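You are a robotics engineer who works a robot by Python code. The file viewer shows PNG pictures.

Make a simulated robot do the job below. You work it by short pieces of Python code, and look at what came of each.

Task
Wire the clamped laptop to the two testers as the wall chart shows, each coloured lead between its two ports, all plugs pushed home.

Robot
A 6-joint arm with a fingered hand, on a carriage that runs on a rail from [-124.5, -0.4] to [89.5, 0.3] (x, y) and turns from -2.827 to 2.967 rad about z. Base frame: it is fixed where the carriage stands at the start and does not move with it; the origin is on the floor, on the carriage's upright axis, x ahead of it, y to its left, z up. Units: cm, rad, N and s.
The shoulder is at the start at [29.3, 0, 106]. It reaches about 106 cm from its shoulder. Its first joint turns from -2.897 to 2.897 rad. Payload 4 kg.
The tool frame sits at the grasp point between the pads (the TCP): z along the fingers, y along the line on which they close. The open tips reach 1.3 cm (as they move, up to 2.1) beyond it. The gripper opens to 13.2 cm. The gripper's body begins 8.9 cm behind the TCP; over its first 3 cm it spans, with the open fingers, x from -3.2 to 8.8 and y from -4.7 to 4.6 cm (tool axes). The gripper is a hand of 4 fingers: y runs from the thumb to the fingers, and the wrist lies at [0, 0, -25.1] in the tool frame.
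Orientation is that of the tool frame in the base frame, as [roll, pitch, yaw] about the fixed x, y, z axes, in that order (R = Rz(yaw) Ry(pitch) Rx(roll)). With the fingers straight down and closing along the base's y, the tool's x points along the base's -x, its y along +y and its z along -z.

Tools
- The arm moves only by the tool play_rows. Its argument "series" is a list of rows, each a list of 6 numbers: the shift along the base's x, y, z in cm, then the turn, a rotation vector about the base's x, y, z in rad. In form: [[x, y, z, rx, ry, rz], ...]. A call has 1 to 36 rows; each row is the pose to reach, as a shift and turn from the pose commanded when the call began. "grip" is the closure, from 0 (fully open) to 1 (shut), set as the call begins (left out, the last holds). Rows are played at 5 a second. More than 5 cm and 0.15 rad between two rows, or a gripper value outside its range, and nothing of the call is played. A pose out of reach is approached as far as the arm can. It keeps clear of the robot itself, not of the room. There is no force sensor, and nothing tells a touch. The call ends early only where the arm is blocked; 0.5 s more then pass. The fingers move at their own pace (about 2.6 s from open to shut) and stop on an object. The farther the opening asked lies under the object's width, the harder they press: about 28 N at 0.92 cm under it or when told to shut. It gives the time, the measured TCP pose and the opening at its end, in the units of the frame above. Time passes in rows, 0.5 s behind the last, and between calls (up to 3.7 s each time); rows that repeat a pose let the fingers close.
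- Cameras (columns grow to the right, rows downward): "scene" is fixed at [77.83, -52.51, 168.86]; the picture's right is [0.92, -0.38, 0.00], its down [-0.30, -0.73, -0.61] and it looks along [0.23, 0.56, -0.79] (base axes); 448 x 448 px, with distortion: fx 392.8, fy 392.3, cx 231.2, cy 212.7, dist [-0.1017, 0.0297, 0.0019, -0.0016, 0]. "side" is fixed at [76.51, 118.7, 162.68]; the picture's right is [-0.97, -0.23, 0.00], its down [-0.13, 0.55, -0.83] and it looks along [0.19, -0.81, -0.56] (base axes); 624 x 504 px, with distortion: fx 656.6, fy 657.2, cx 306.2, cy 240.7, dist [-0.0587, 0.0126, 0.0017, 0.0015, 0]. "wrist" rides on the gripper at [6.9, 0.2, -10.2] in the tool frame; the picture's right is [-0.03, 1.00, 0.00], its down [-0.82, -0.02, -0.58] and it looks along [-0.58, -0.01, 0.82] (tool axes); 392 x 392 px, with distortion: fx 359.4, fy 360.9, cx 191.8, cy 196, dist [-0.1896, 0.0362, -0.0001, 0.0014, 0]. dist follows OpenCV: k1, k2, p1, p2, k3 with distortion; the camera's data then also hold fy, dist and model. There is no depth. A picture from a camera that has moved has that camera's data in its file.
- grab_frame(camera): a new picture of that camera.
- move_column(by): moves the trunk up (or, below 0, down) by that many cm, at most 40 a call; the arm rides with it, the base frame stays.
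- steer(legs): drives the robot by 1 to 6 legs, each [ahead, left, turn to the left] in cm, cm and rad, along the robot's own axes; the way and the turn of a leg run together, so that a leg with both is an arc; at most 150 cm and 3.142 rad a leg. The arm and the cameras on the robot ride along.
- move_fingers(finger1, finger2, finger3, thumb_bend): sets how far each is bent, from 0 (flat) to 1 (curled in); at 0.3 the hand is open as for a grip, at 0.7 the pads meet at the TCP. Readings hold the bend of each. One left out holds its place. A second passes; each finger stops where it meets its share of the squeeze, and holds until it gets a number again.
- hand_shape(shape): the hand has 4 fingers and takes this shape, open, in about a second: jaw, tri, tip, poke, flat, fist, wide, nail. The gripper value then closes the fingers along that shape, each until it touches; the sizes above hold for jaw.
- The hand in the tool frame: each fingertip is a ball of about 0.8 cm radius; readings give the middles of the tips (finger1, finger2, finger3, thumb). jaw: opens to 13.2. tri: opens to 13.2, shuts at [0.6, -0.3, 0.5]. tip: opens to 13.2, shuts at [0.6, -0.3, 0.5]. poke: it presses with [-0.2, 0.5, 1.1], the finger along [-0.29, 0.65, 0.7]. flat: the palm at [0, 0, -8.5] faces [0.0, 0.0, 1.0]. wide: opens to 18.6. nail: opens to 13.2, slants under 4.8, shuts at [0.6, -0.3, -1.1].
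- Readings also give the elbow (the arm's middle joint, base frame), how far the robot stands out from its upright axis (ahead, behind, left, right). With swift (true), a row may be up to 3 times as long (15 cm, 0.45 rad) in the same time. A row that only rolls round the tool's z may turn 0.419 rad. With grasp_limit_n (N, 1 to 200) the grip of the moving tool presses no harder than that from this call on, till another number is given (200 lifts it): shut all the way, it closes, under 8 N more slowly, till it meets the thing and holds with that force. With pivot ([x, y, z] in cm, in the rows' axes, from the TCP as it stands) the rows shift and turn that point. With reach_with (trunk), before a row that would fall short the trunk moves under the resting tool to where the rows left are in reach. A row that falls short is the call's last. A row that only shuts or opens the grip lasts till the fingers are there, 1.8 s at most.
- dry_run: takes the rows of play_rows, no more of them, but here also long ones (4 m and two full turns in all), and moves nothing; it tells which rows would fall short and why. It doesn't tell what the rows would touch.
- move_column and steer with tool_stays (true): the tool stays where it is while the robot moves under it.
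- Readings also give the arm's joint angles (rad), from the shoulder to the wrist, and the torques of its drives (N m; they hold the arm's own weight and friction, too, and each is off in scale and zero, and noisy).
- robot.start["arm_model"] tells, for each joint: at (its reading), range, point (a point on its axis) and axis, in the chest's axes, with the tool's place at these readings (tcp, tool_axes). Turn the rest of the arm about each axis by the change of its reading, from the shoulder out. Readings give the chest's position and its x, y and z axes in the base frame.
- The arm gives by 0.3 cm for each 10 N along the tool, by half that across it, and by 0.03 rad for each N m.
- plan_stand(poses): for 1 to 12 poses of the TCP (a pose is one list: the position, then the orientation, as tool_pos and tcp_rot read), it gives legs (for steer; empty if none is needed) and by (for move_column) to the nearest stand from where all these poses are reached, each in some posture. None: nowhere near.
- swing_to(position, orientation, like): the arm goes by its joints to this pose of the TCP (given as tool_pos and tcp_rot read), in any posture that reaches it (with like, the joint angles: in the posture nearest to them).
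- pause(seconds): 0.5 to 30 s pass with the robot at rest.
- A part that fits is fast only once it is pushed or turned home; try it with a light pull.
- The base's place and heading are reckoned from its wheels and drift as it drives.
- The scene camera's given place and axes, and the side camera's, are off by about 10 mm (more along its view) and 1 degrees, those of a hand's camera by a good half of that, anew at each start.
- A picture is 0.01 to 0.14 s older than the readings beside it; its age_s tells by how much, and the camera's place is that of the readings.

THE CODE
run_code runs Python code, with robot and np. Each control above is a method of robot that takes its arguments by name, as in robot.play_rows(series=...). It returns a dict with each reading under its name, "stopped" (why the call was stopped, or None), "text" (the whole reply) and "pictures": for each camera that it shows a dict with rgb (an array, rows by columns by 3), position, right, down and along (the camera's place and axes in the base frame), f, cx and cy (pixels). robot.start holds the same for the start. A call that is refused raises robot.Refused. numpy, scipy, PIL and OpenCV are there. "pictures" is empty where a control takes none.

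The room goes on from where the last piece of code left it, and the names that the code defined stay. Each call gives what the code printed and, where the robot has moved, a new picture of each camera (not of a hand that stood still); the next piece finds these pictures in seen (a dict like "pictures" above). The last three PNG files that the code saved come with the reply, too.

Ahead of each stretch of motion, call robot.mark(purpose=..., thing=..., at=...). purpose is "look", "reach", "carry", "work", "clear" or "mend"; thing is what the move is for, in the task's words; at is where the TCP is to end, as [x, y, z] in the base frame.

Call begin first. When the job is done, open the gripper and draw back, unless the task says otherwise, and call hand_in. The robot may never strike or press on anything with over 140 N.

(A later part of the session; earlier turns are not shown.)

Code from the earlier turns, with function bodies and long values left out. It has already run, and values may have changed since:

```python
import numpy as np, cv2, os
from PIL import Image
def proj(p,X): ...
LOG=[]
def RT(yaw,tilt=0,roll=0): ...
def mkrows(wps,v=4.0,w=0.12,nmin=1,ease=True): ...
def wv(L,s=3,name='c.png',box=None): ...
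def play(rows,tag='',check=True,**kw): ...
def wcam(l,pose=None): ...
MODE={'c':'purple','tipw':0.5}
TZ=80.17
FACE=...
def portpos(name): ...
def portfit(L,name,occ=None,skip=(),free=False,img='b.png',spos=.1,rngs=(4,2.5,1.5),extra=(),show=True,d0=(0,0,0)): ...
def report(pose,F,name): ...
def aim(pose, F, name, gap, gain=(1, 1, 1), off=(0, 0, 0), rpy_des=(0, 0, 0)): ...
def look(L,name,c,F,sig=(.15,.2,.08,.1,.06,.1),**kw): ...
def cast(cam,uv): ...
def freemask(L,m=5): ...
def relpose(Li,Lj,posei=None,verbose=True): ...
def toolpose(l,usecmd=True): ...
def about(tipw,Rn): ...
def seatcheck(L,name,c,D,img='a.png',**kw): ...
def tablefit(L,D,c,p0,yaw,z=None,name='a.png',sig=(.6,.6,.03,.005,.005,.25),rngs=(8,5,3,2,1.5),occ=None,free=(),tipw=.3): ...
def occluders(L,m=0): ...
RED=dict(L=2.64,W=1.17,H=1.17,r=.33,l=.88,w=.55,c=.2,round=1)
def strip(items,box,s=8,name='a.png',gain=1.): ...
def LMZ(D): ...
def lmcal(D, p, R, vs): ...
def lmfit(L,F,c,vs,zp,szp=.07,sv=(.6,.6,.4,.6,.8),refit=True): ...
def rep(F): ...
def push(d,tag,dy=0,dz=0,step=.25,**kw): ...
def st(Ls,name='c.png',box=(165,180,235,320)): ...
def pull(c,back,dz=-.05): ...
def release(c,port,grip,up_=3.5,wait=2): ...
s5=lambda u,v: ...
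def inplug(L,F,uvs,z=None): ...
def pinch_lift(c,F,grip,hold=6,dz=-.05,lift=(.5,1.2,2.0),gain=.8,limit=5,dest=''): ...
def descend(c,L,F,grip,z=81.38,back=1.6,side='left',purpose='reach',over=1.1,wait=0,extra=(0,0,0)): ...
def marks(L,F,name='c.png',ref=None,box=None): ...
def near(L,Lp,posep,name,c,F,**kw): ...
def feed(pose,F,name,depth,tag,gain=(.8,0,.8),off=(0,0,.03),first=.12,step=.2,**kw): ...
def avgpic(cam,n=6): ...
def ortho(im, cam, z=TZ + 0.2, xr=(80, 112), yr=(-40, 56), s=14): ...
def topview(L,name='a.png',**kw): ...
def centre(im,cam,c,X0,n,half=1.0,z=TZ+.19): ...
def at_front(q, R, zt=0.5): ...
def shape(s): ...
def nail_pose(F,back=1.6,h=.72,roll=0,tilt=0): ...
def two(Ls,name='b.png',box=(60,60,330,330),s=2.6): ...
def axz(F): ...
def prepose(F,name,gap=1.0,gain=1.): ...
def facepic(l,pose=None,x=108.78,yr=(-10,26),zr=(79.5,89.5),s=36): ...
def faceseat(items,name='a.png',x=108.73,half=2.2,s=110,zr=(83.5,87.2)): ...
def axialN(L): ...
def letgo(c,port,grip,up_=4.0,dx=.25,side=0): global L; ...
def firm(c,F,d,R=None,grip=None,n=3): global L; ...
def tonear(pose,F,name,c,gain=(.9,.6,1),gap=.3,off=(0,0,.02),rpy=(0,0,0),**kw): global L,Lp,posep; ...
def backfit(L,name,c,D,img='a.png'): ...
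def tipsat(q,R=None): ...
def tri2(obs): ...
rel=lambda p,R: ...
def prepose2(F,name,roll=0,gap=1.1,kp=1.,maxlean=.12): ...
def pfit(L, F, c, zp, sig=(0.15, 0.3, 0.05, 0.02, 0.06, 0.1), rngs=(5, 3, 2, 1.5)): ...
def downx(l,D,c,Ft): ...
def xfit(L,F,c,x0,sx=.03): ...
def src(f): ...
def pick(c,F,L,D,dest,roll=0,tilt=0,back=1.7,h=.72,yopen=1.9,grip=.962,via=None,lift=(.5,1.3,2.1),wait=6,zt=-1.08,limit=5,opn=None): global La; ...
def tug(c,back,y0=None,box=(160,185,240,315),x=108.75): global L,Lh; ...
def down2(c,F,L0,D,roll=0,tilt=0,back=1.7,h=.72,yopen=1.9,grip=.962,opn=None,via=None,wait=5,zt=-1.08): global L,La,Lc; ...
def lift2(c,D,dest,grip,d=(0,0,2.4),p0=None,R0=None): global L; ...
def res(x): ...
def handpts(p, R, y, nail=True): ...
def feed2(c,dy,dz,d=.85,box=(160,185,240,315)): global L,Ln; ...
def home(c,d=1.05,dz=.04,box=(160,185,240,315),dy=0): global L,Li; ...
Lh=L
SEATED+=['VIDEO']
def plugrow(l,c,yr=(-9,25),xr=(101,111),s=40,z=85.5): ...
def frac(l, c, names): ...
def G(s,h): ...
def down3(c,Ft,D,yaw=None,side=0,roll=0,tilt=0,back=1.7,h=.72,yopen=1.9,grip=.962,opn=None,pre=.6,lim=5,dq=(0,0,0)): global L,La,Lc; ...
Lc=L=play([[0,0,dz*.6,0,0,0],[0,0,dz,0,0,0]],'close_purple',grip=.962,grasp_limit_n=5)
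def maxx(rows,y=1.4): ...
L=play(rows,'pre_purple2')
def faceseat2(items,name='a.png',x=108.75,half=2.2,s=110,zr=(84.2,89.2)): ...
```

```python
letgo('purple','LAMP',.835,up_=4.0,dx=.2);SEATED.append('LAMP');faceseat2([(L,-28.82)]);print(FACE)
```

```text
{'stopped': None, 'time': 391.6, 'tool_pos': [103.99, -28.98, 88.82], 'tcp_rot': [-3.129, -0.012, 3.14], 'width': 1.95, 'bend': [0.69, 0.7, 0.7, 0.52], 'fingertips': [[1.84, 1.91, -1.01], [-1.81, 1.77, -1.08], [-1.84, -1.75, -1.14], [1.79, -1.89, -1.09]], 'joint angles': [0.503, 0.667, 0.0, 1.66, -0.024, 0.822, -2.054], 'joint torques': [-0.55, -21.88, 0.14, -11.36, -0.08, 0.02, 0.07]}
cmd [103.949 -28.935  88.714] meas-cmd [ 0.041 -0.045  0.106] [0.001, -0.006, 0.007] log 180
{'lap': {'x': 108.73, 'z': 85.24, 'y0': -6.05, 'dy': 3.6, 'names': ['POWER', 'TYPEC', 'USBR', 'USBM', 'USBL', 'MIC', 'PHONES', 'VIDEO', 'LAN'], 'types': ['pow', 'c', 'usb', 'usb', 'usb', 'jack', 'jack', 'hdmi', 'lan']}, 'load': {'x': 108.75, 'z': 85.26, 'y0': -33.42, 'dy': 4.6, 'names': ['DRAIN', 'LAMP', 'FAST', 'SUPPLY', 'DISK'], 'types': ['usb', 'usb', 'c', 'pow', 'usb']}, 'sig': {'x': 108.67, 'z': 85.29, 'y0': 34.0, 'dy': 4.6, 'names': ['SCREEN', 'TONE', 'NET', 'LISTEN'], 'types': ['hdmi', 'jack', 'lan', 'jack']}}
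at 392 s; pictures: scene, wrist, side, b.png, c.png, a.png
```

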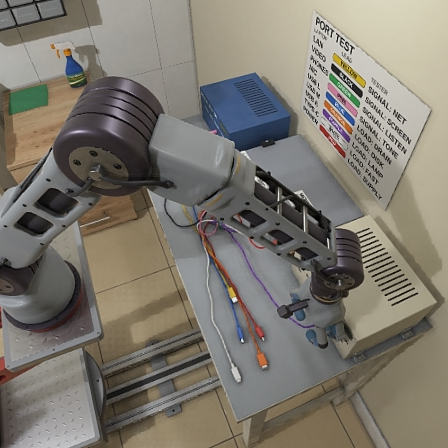

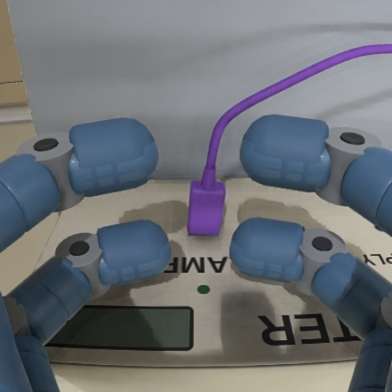

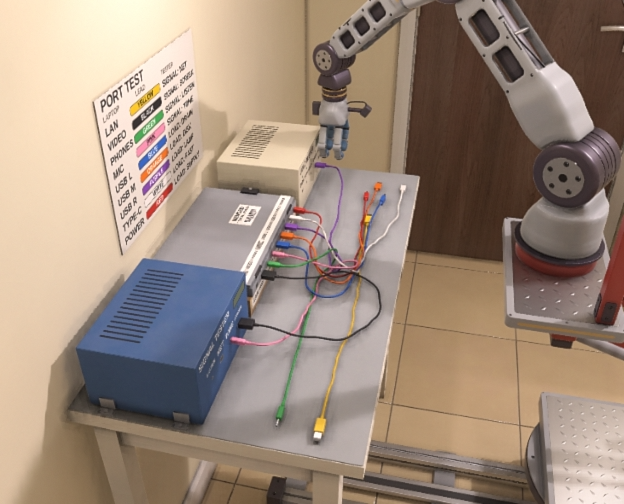

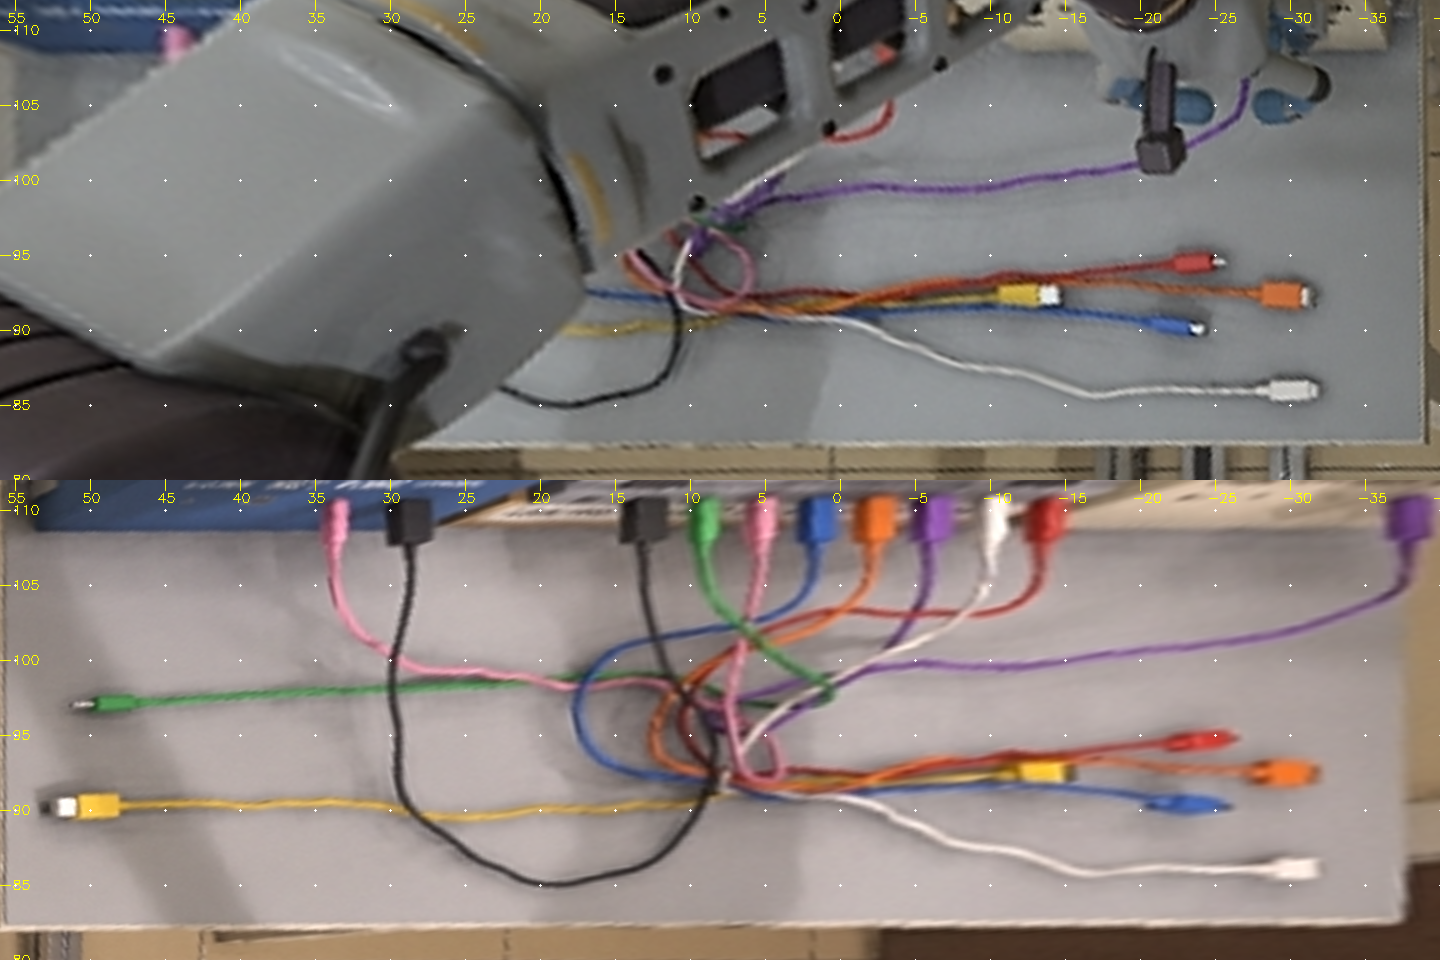

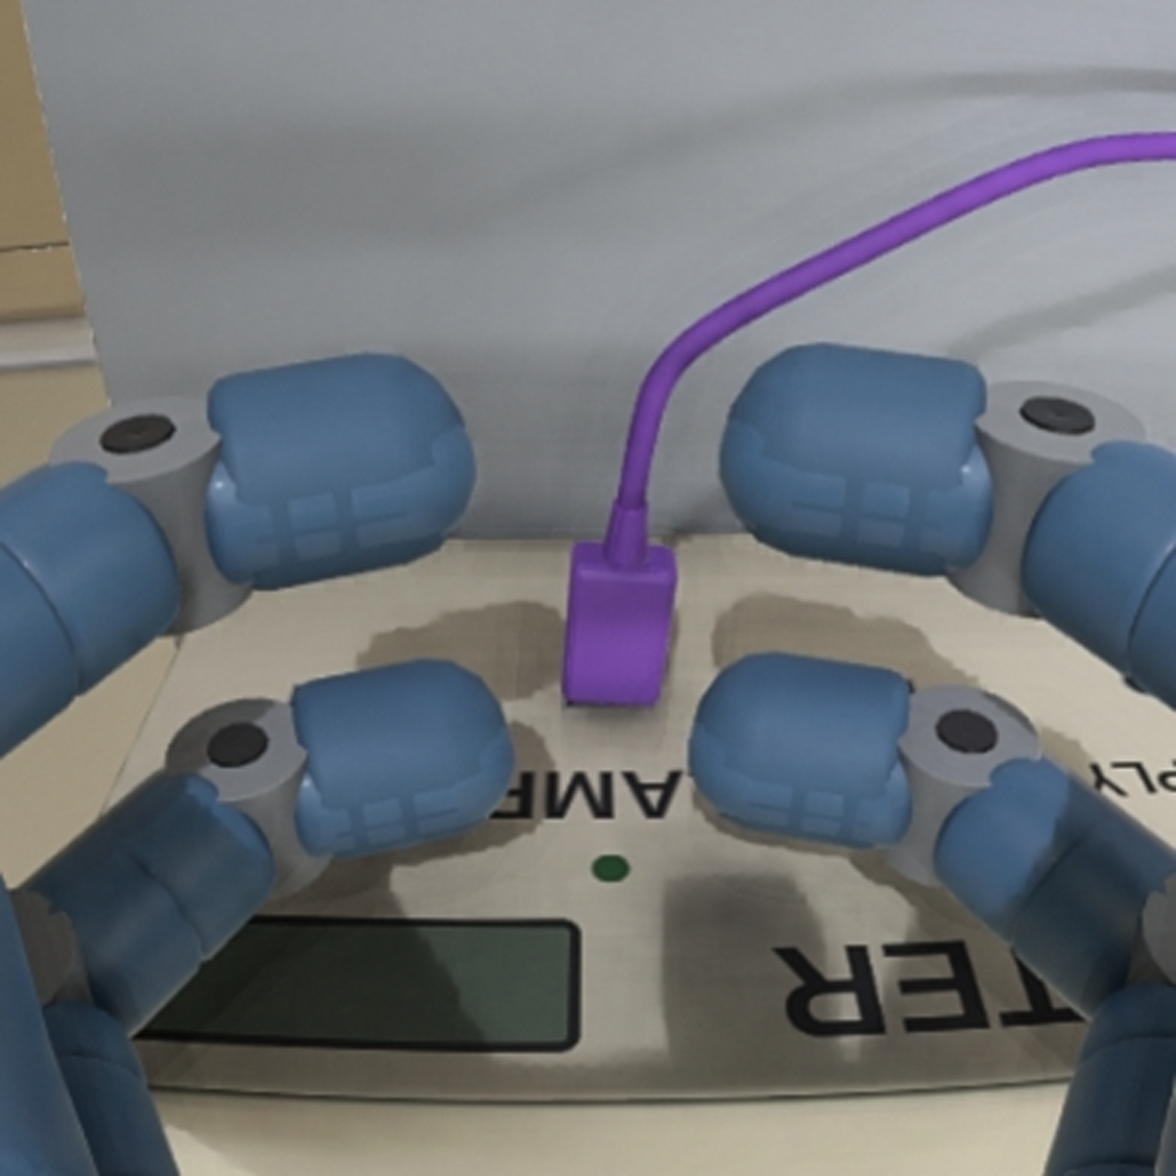

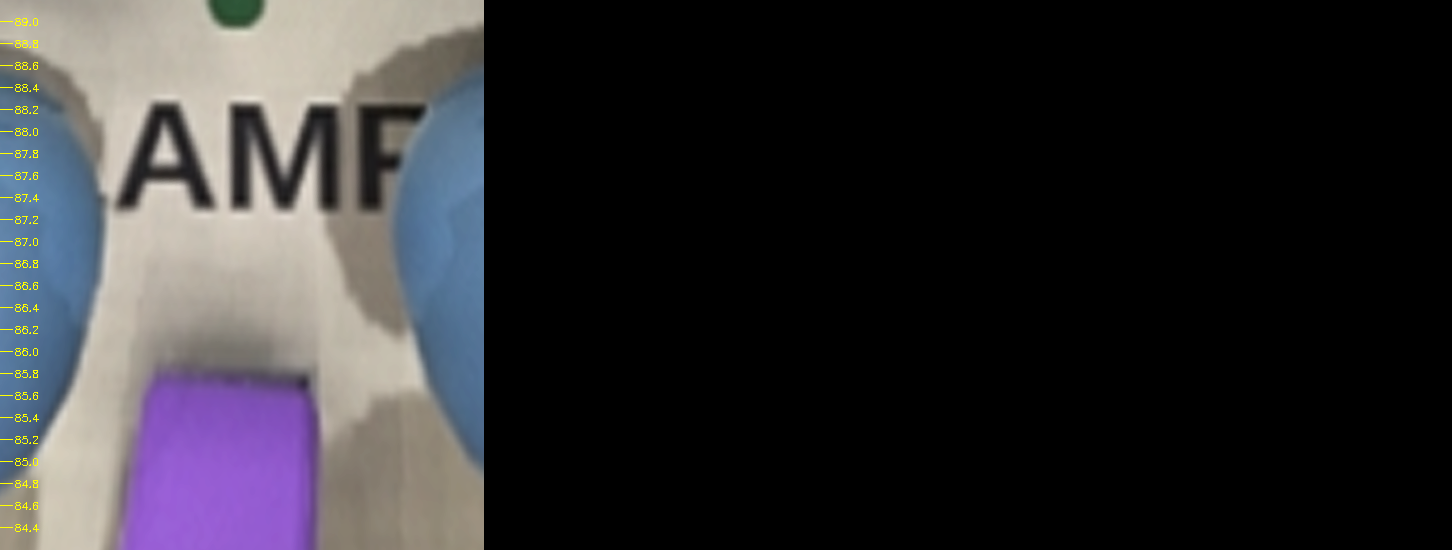

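```python
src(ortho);topview(L,'a.png',s=40,yr=(-36,0),xr=(83,104))
```

```text
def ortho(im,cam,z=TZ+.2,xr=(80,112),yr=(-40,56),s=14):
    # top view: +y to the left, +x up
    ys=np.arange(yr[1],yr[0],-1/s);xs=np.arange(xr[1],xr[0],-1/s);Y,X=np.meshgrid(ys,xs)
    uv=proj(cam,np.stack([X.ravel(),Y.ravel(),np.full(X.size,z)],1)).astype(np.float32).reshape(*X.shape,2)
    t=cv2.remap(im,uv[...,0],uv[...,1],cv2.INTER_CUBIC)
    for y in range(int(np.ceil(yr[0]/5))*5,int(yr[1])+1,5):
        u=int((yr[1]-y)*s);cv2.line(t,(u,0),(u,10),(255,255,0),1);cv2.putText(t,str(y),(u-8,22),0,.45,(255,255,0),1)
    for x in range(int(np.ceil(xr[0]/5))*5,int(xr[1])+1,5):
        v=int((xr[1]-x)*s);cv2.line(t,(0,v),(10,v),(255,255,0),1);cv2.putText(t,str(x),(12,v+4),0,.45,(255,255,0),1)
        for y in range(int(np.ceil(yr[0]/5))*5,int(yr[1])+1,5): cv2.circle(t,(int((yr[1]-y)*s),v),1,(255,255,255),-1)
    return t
at 392 s; pictures: a.png
```

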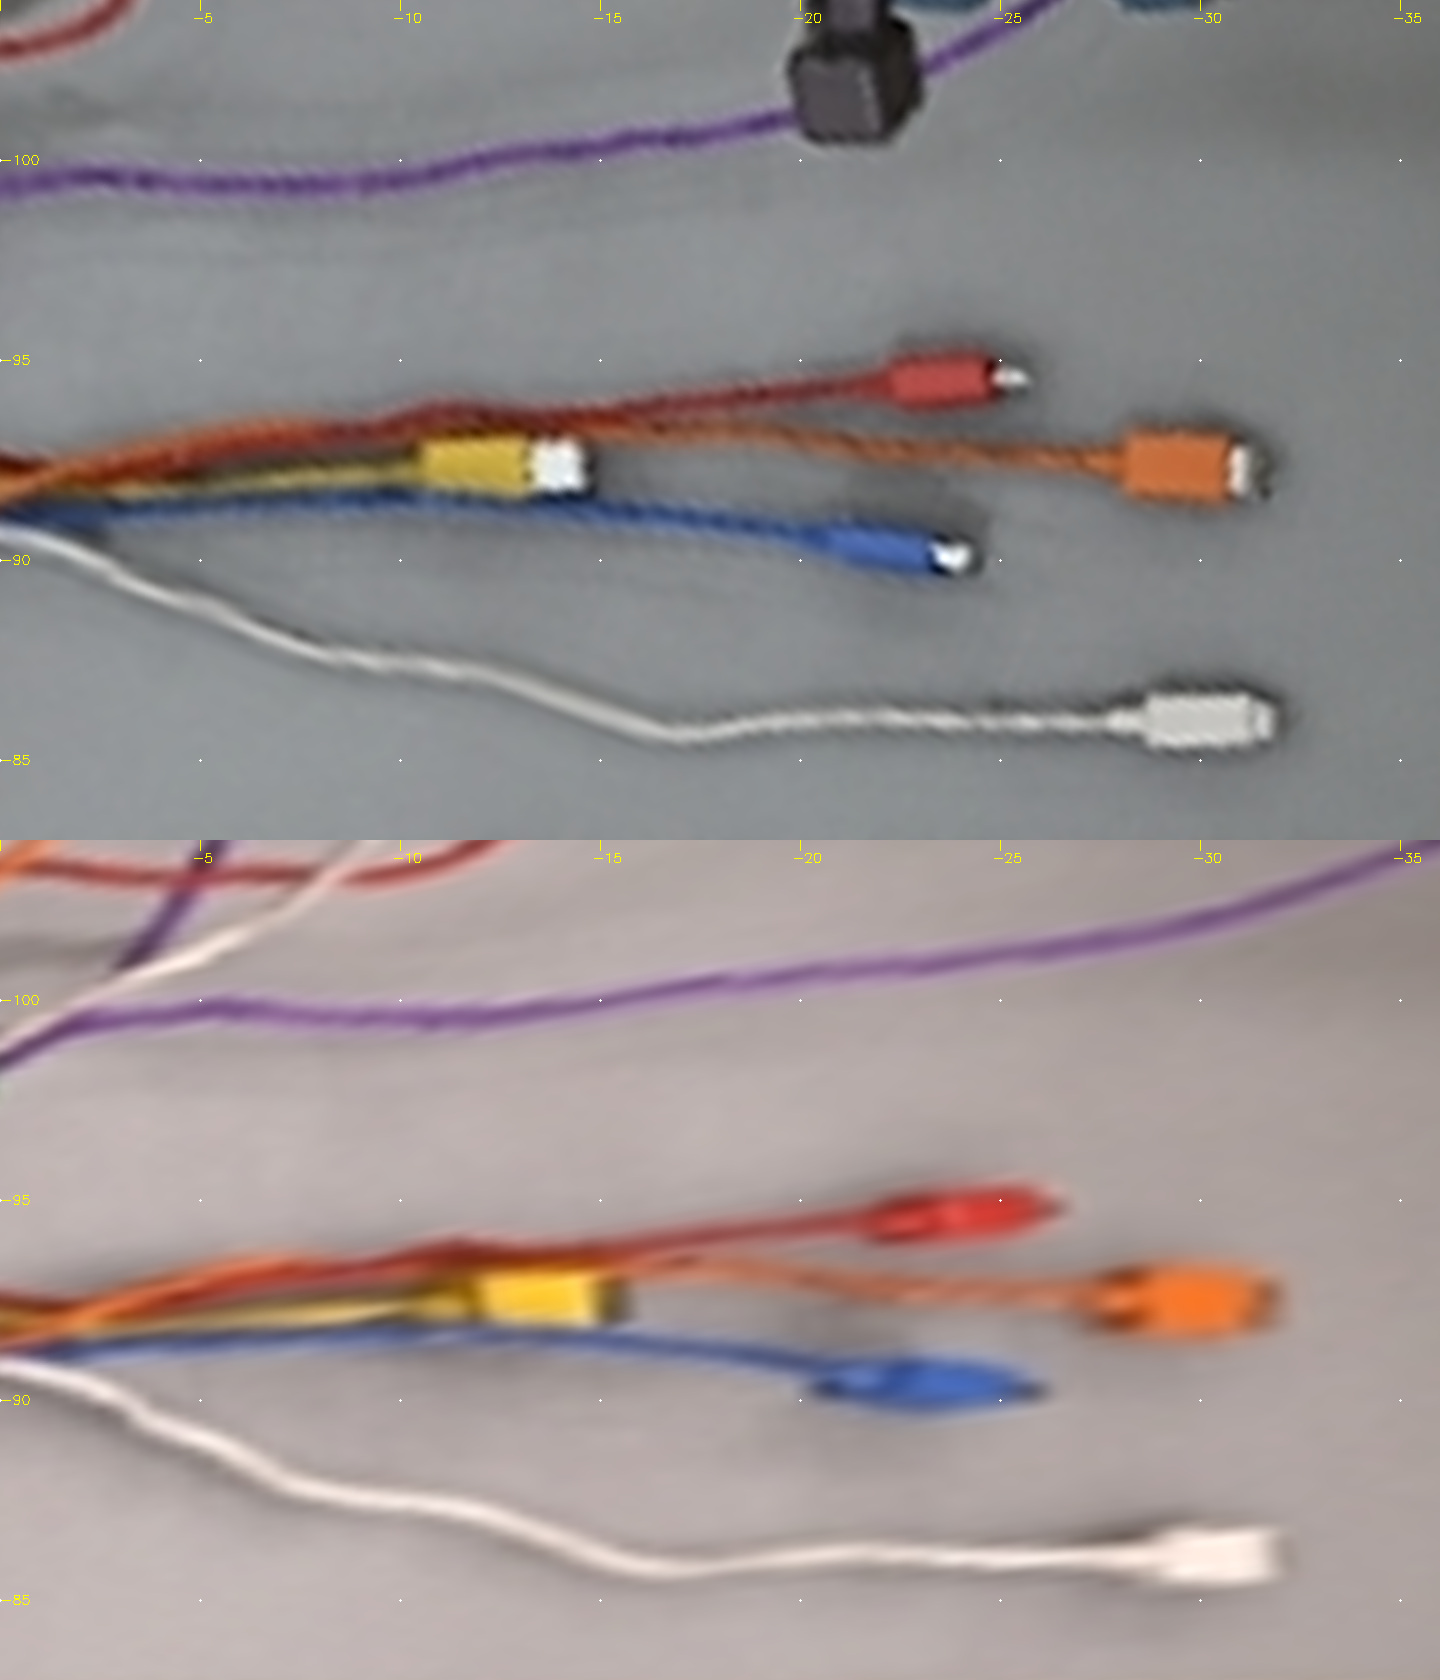

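```python
yaw=-1.51;R=RT(yaw,0,-.17);g=at_front([94.5,-23.4,TZ+3.5],R,-1.08)
wps=[([100.2,-26.8,88.6],RT(-.4)),([96,-23,86.2],RT(-1.15,0,-.12)),(g,R)]
rows=mkrows(wps,v=3,w=.14);print(maxx(rows,1.8),g)
robot.mark(purpose='reach',thing='red lead, free plug',at=(g+[0,0,-2.4]).tolist())
L=play(rows,'hover_red2',grip=.845)
Ft=tablefit(L,RED,'red',[94.6,-25.1],yaw);wv(L)
```

```text
[105.6 105.  104.3 103.8 103.5 103.2 103.  102.7 102.3 101.8 101.2 100.6 100.4] [ 94.208 -21.614  82.606]
{'stopped': None, 'time': 394.7, 'tool_pos': [94.3, -21.55, 82.65], 'tcp_rot': [-2.977, 0.004, 1.636], 'width': 2.1, 'bend': [0.7, 0.69, 0.7, 0.54], 'fingertips': [[1.87, 1.85, -1.0], [-1.81, 1.87, -1.13], [-1.84, -1.75, -1.14], [1.79, -1.89, -1.09]], 'joint angles': [0.433, 0.632, 0.0, 1.977, -0.131, 0.681, -0.389], 'joint torques': [-0.4, -20.48, -0.21, -7.79, -0.02, 0.0, 0.01]}
cmd [ 94.208 -21.614  82.606] meas-cmd [0.092 0.064 0.044] [-0.004, -0.006, 0.004] log 181
{'L': 2.64, 'W': 1.17, 'H': 1.17, 'r': 0.33, 'l': 0.88, 'w': 0.55, 'c': 0.2, 'round': 1.0} p [ 94.705 -24.97   80.756] rpy [-0.001 -0.    -1.505] sd [0.026 0.014 0.028 0.005 0.005 0.008] rms 0.25
at 395 s; pictures: scene, wrist, side, a.png, c.png
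```

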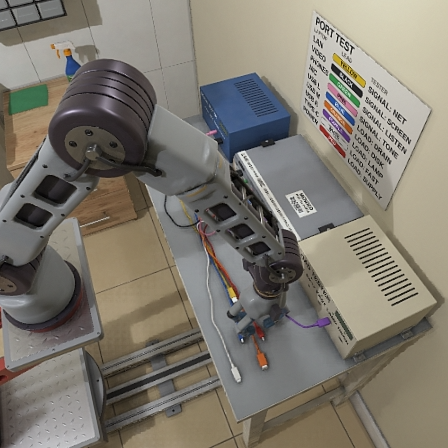

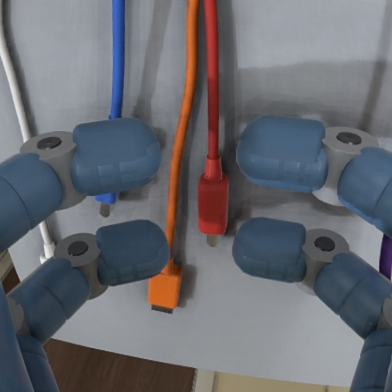

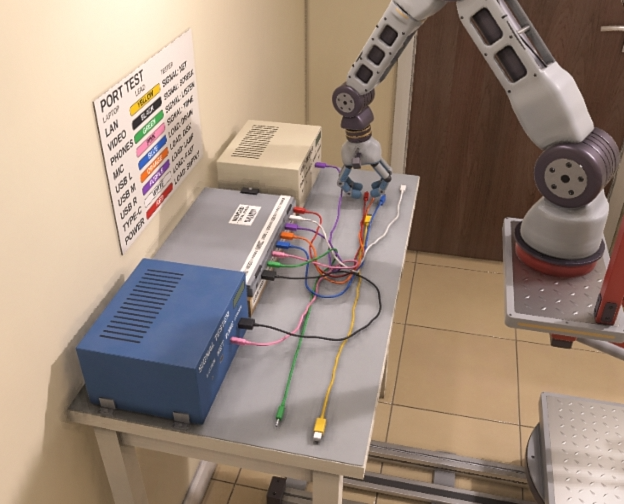

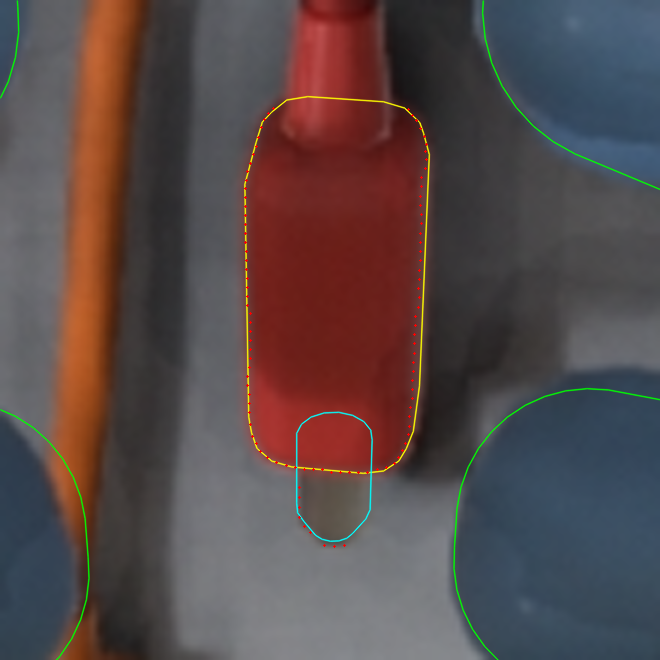

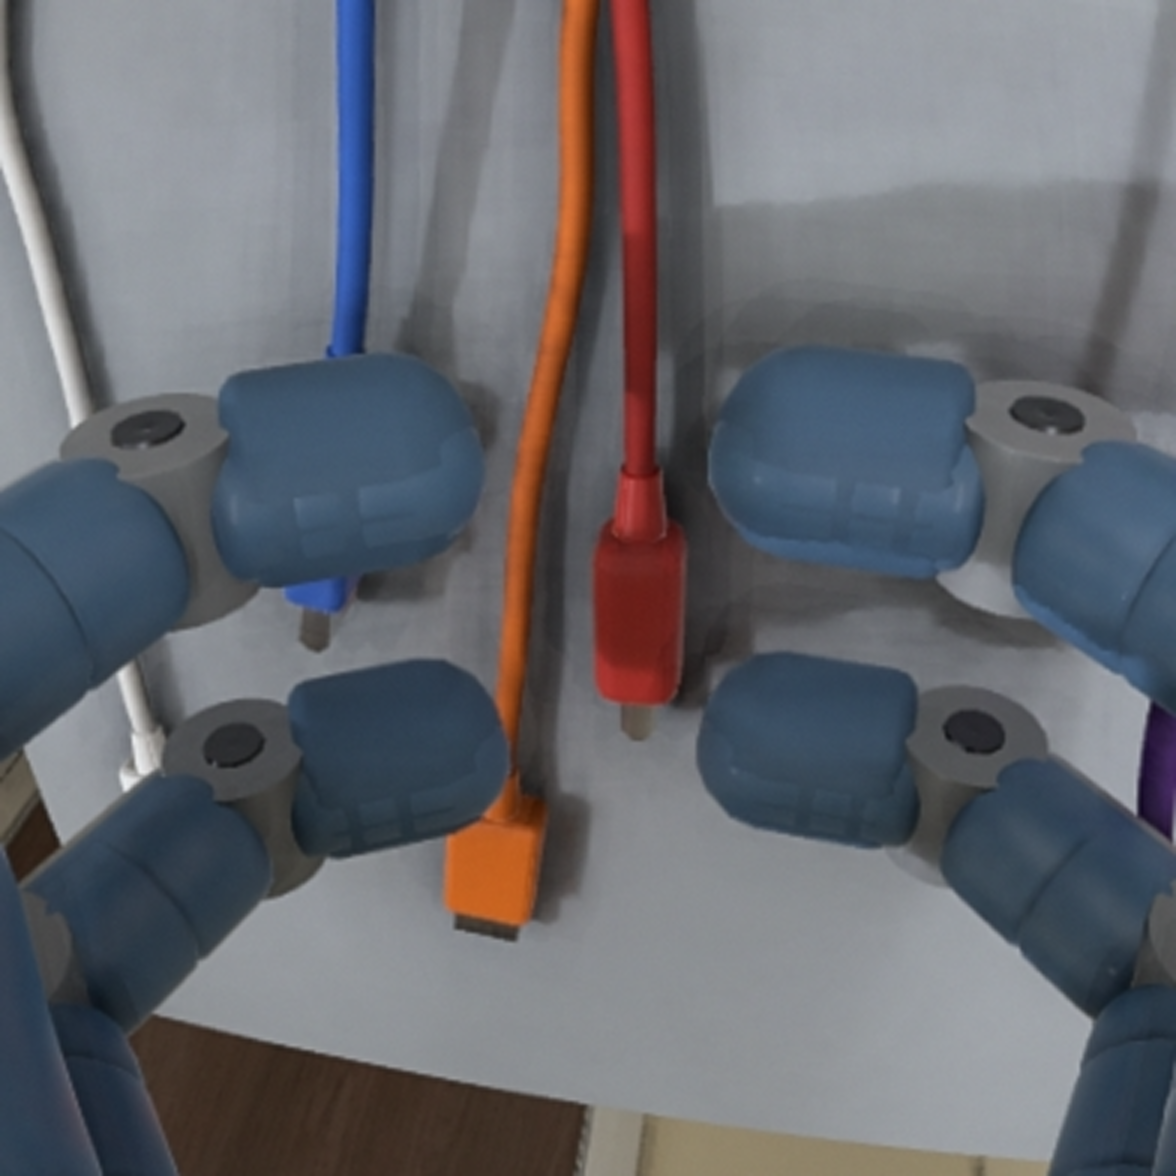

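```python
F=down3('red',Ft,RED,roll=-.17,yopen=1.8,h=.74,back=1.7,grip=1.0)
```

```text
{'stopped': None, 'time': 395.9, 'tool_pos': [94.2, -21.44, 80.17], 'tcp_rot': [-2.977, 0.004, 1.638], 'width': 2.1, 'bend': [0.7, 0.69, 0.7, 0.54], 'fingertips': [[1.87, 1.85, -1.0], [-1.81, 1.87, -1.13], [-1.84, -1.75, -1.14], [1.79, -1.89, -1.09]], 'joint angles': [0.429, 0.681, 0.0, 1.976, -0.138, 0.635, -0.377], 'joint torques': [0.17, -20.29, -0.13, -7.01, -0.03, 0.02, -0.01]}
cmd [ 94.29  -21.537  80.122] meas-cmd [-0.09   0.097  0.048] [-0.004, -0.006, 0.001] log 182
{'stopped': None, 'time': 397.8, 'tool_pos': [94.22, -21.59, 80.1], 'tcp_rot': [-2.977, 0.004, 1.638], 'width': 0.06, 'bend': [0.75, 0.73, 0.73, 0.62], 'fingertips': [[1.73, 0.49, -0.9], [-1.79, 1.18, -1.12], [-1.78, -1.21, -1.08], [1.89, -0.79, -0.89]], 'joint angles': [0.431, 0.682, 0.0, 1.976, -0.14, 0.632, -0.379], 'joint torques': [0.38, -20.25, -0.29, -7.0, -0.19, 0.1, 0.04]}
cmd [ 94.29  -21.537  79.992] meas-cmd [-0.07  -0.053  0.108] [-0.004, -0.006, 0.001] log 183
in hand p [-3.652  0.13  -0.765] rpy(level hand) [ 0.077 -0.012  0.054] sd [0.074 0.016 0.06  0.047 0.029 0.014] rms 0.24
axis z -0.7430734440884197
at 398 s; pictures: scene, wrist, side, b.png, a.png
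```

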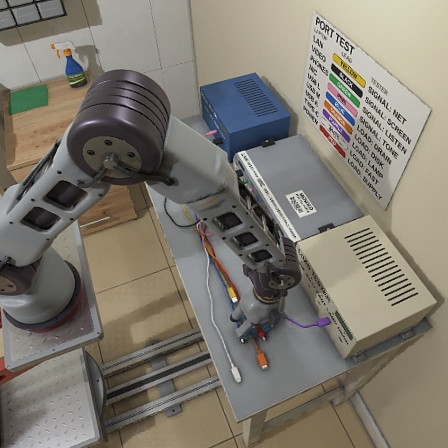

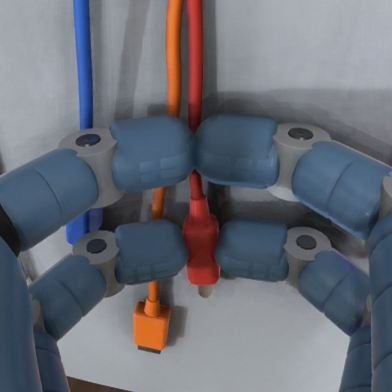

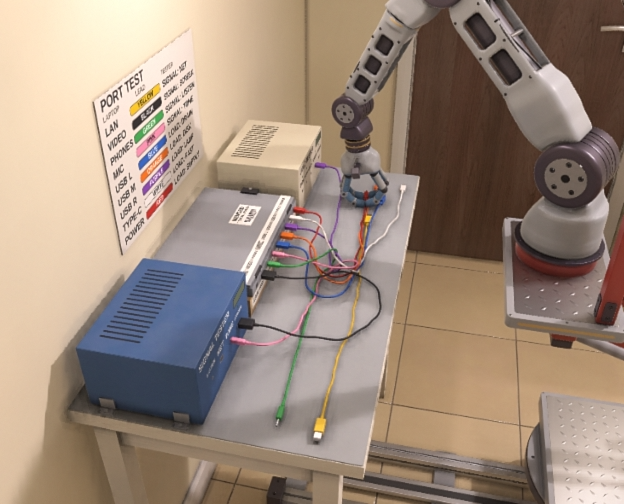

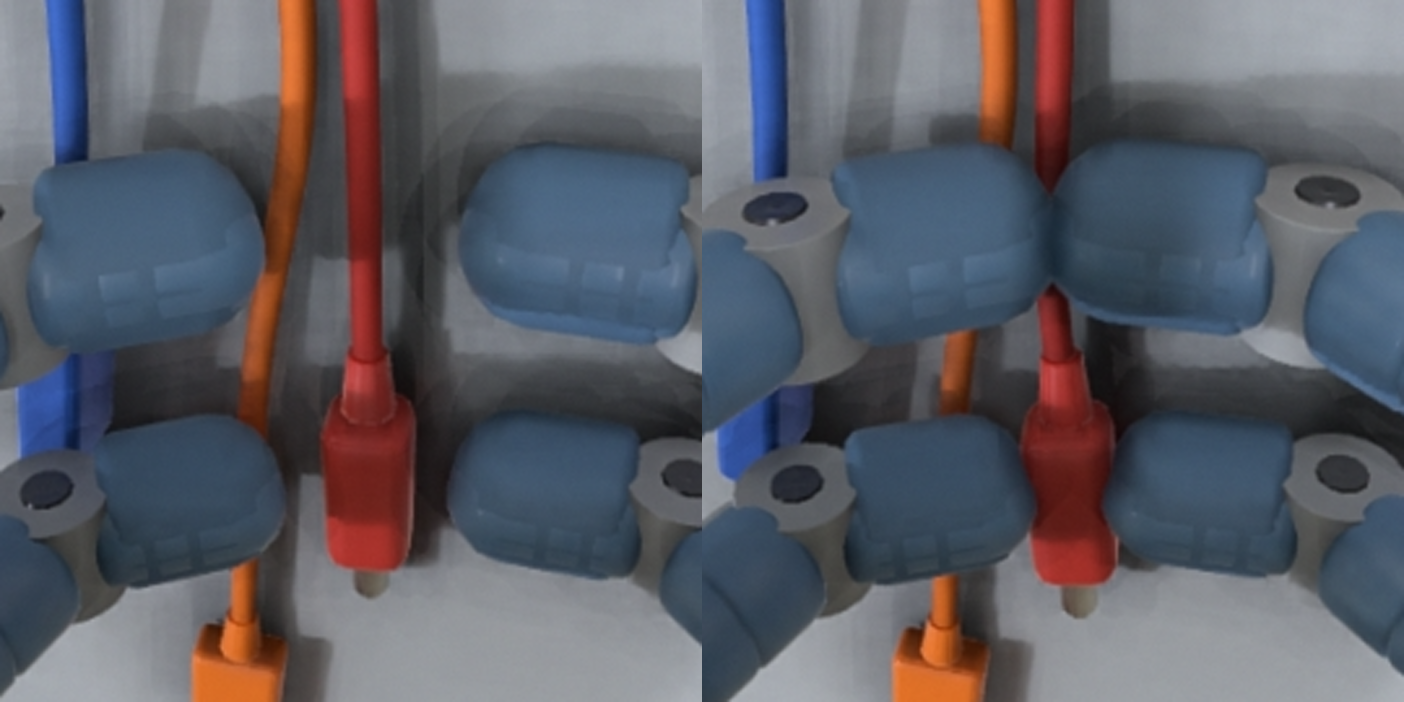

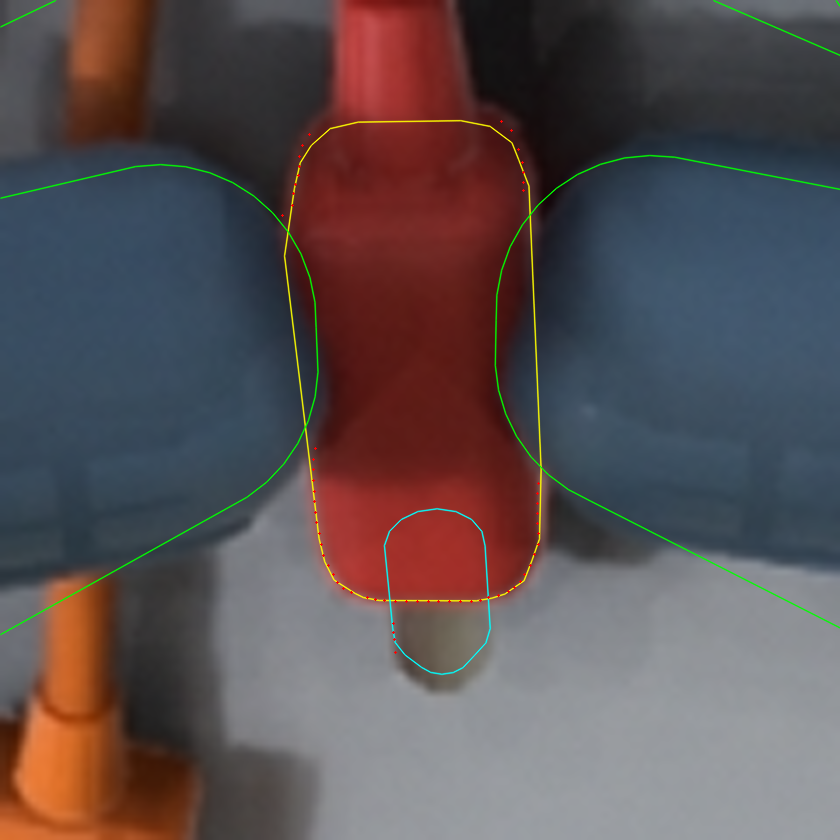

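```python
F=lift2('red',RED,'SUPPLY',1.0,d=(.4,0,2.6),p0=[-3.6,.1,-.75],R0=F['R']);marks(L,F,ref=Lc)
```

```text
{'stopped': None, 'time': 399.2, 'tool_pos': [94.64, -21.43, 82.68], 'tcp_rot': [-2.977, 0.004, 1.638], 'width': 0.02, 'bend': [0.75, 0.73, 0.73, 0.62], 'fingertips': [[1.89, 0.45, -0.97], [-1.79, 1.18, -1.12], [-1.82, -1.08, -1.2], [1.88, -0.69, -0.89]], 'joint angles': [0.428, 0.637, 0.0, 1.967, -0.129, 0.686, -0.387], 'joint torques': [-0.61, -20.41, -0.11, -8.28, 0.1, 0.21, -0.04]}
cmd [ 94.69  -21.537  82.592] meas-cmd [-0.05   0.107  0.088] [-0.004, -0.006, 0.001] log 184
in hand p [-3.63   0.036 -0.914] rpy(level hand) [ 0.062 -0.13   0.012] sd [0.046 0.014 0.038 0.042 0.025 0.012] rms 0.21
axis z -0.6737883144218135
model marks [197.844 223.773 286.634 300.418 215.575]
at 399 s; pictures: scene, wrist, side, b.png, a.png, c.png
```

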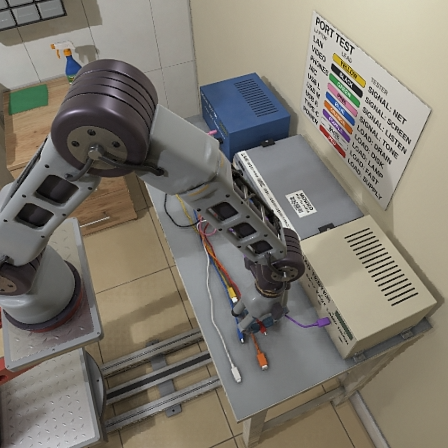

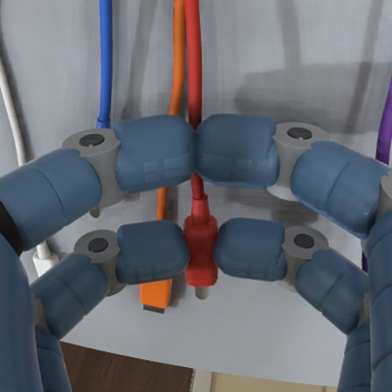

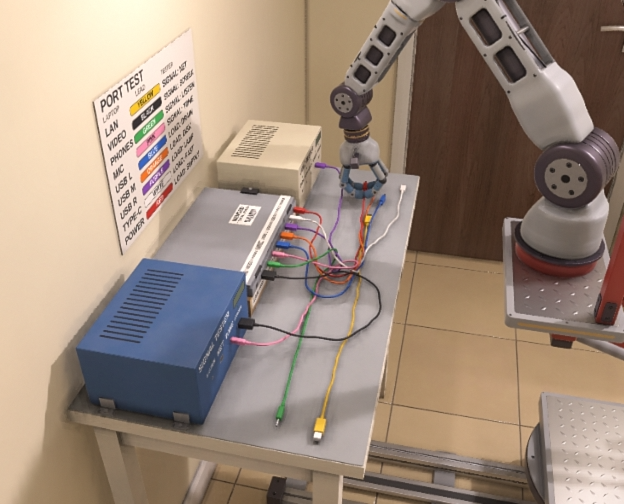

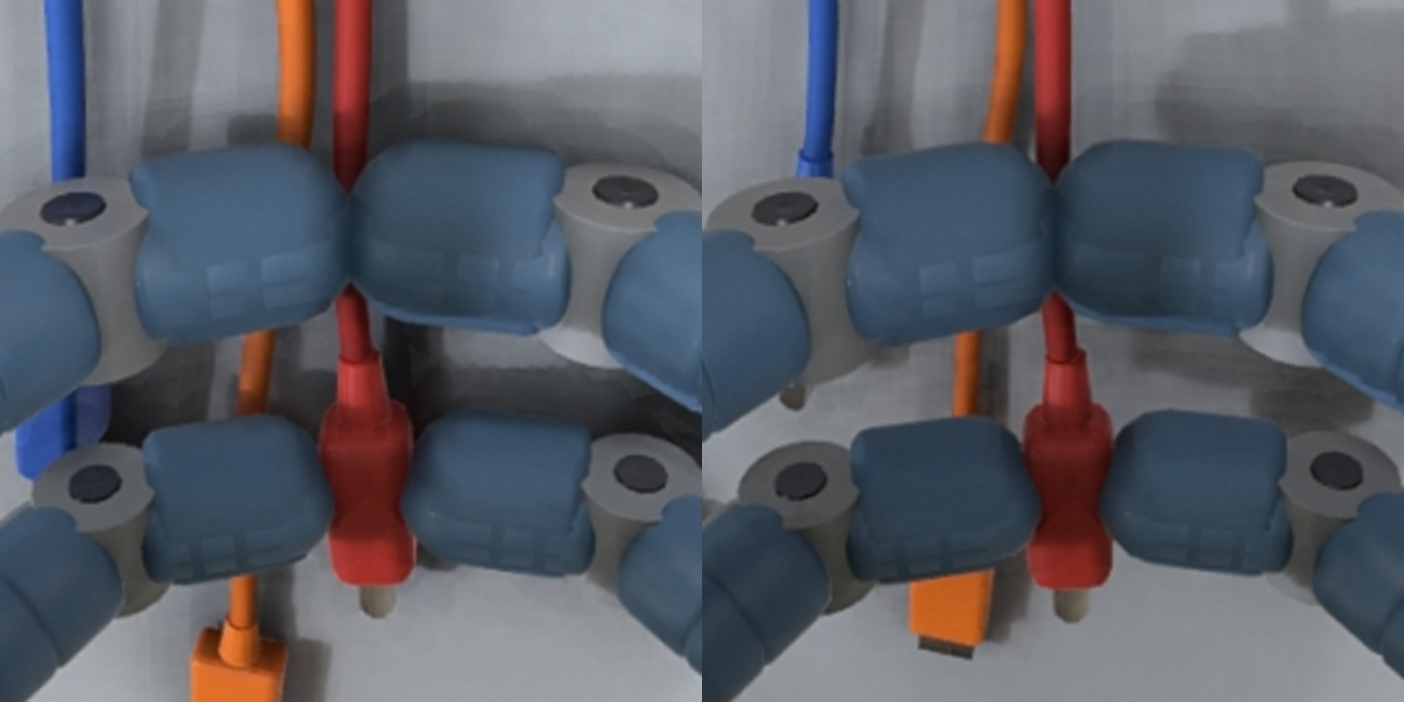

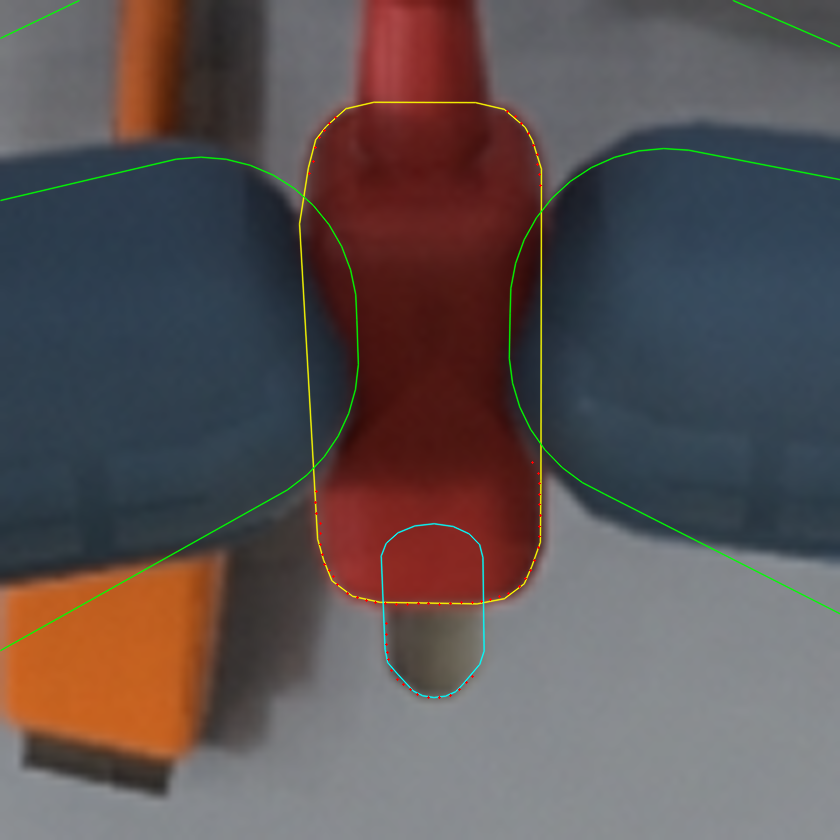

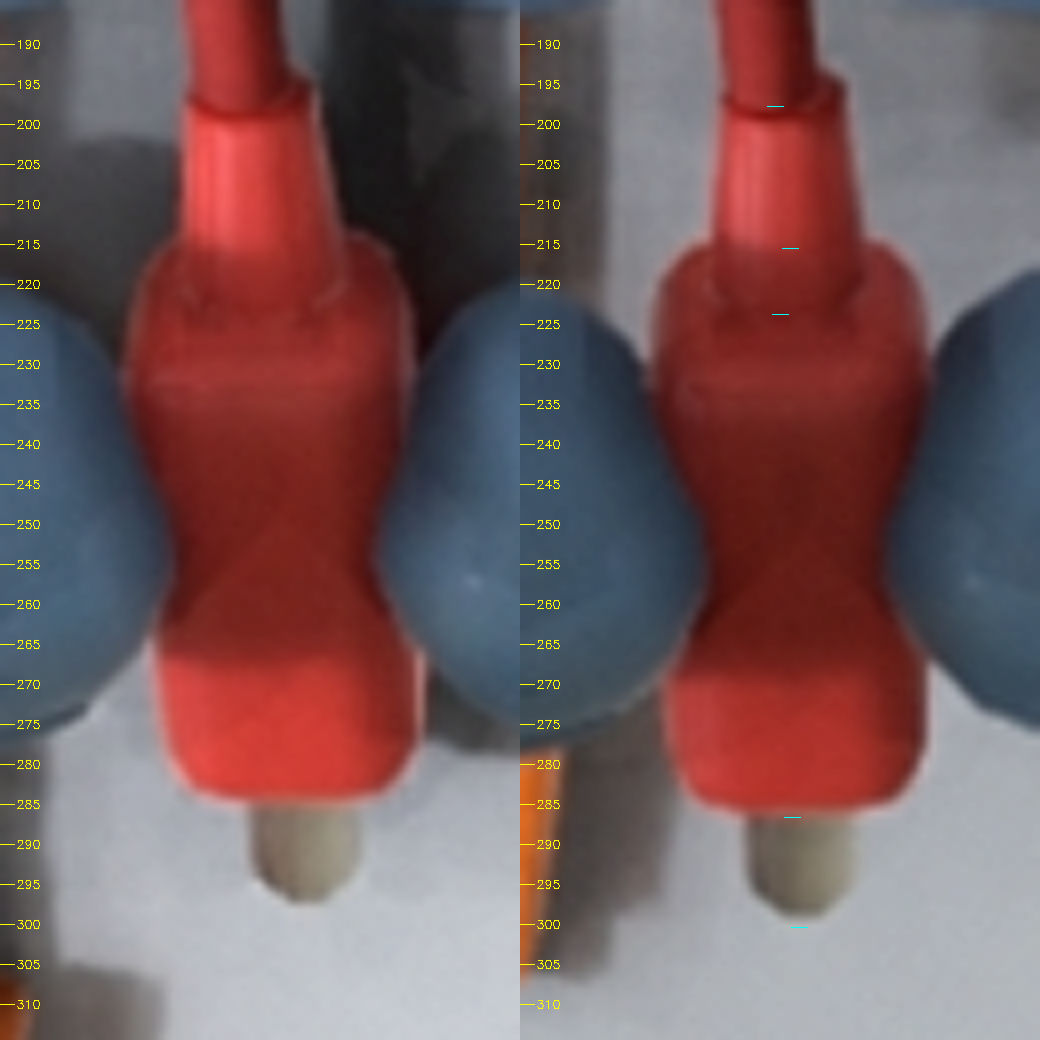

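```python
p1,R1=prepose2(F,'SUPPLY',roll=-.03,gap=1.2,maxlean=.04)
wps=[([96.2,-21.2,85.6],RT(-1.1,0,-.12)),([100.0,-20.1,86.0],RT(-.3,0,-.05)),(p1,R1)]
rows=mkrows(wps,v=2.5,w=.13);print(maxx(rows),p1)
L=play(rows,'pre_red2');MODE['tipw']=.15
pose,F=look(L,'SUPPLY','red',F,skip=SEATED)
```

```text
[100.7 101.1 101.5 101.8 102.2 102.4 102.5 102.7 102.8 103.  103.3 104.  104.7 105.2] [103.01  -19.636  84.443]
{'stopped': None, 'time': 402.4, 'tool_pos': [103.05, -19.75, 84.6], 'tcp_rot': [-3.112, -0.035, 3.13], 'width': 0.02, 'bend': [0.76, 0.73, 0.73, 0.62], 'fingertips': [[1.82, 0.44, -0.88], [-1.79, 1.18, -1.12], [-1.82, -1.08, -1.2], [1.88, -0.69, -0.89]], 'joint angles': [0.353, 0.658, 0.0, 1.833, -0.065, 0.675, -1.861], 'joint torques': [-0.05, -21.27, -0.42, -8.55, 0.11, -0.04, 0.0]}
cmd [103.01  -19.636  84.443] meas-cmd [ 0.04  -0.114  0.157] [0.0, -0.005, 0.002] log 185
in hand p [-3.661  0.063 -0.877] rpy(level hand) [ 0.041 -0.146  0.014] sd [0.056 0.018 0.049 0.052 0.041 0.013] rms 0.21
port fit: tool [102.94  -19.672  84.436] shift [-0.059 -0.01  -0.115] sd [0.057 0.015 0.046] rot [ 0.  0. -0.] dsize [0.006 0.   ] n 17 rms 0.21
tip - port [-1.245 -0.001  0.019] plug rpy [ 0.012 -0.111  0.007] body front - face -2.12
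at 402 s; pictures: scene, wrist, side, a.png, b.png
```

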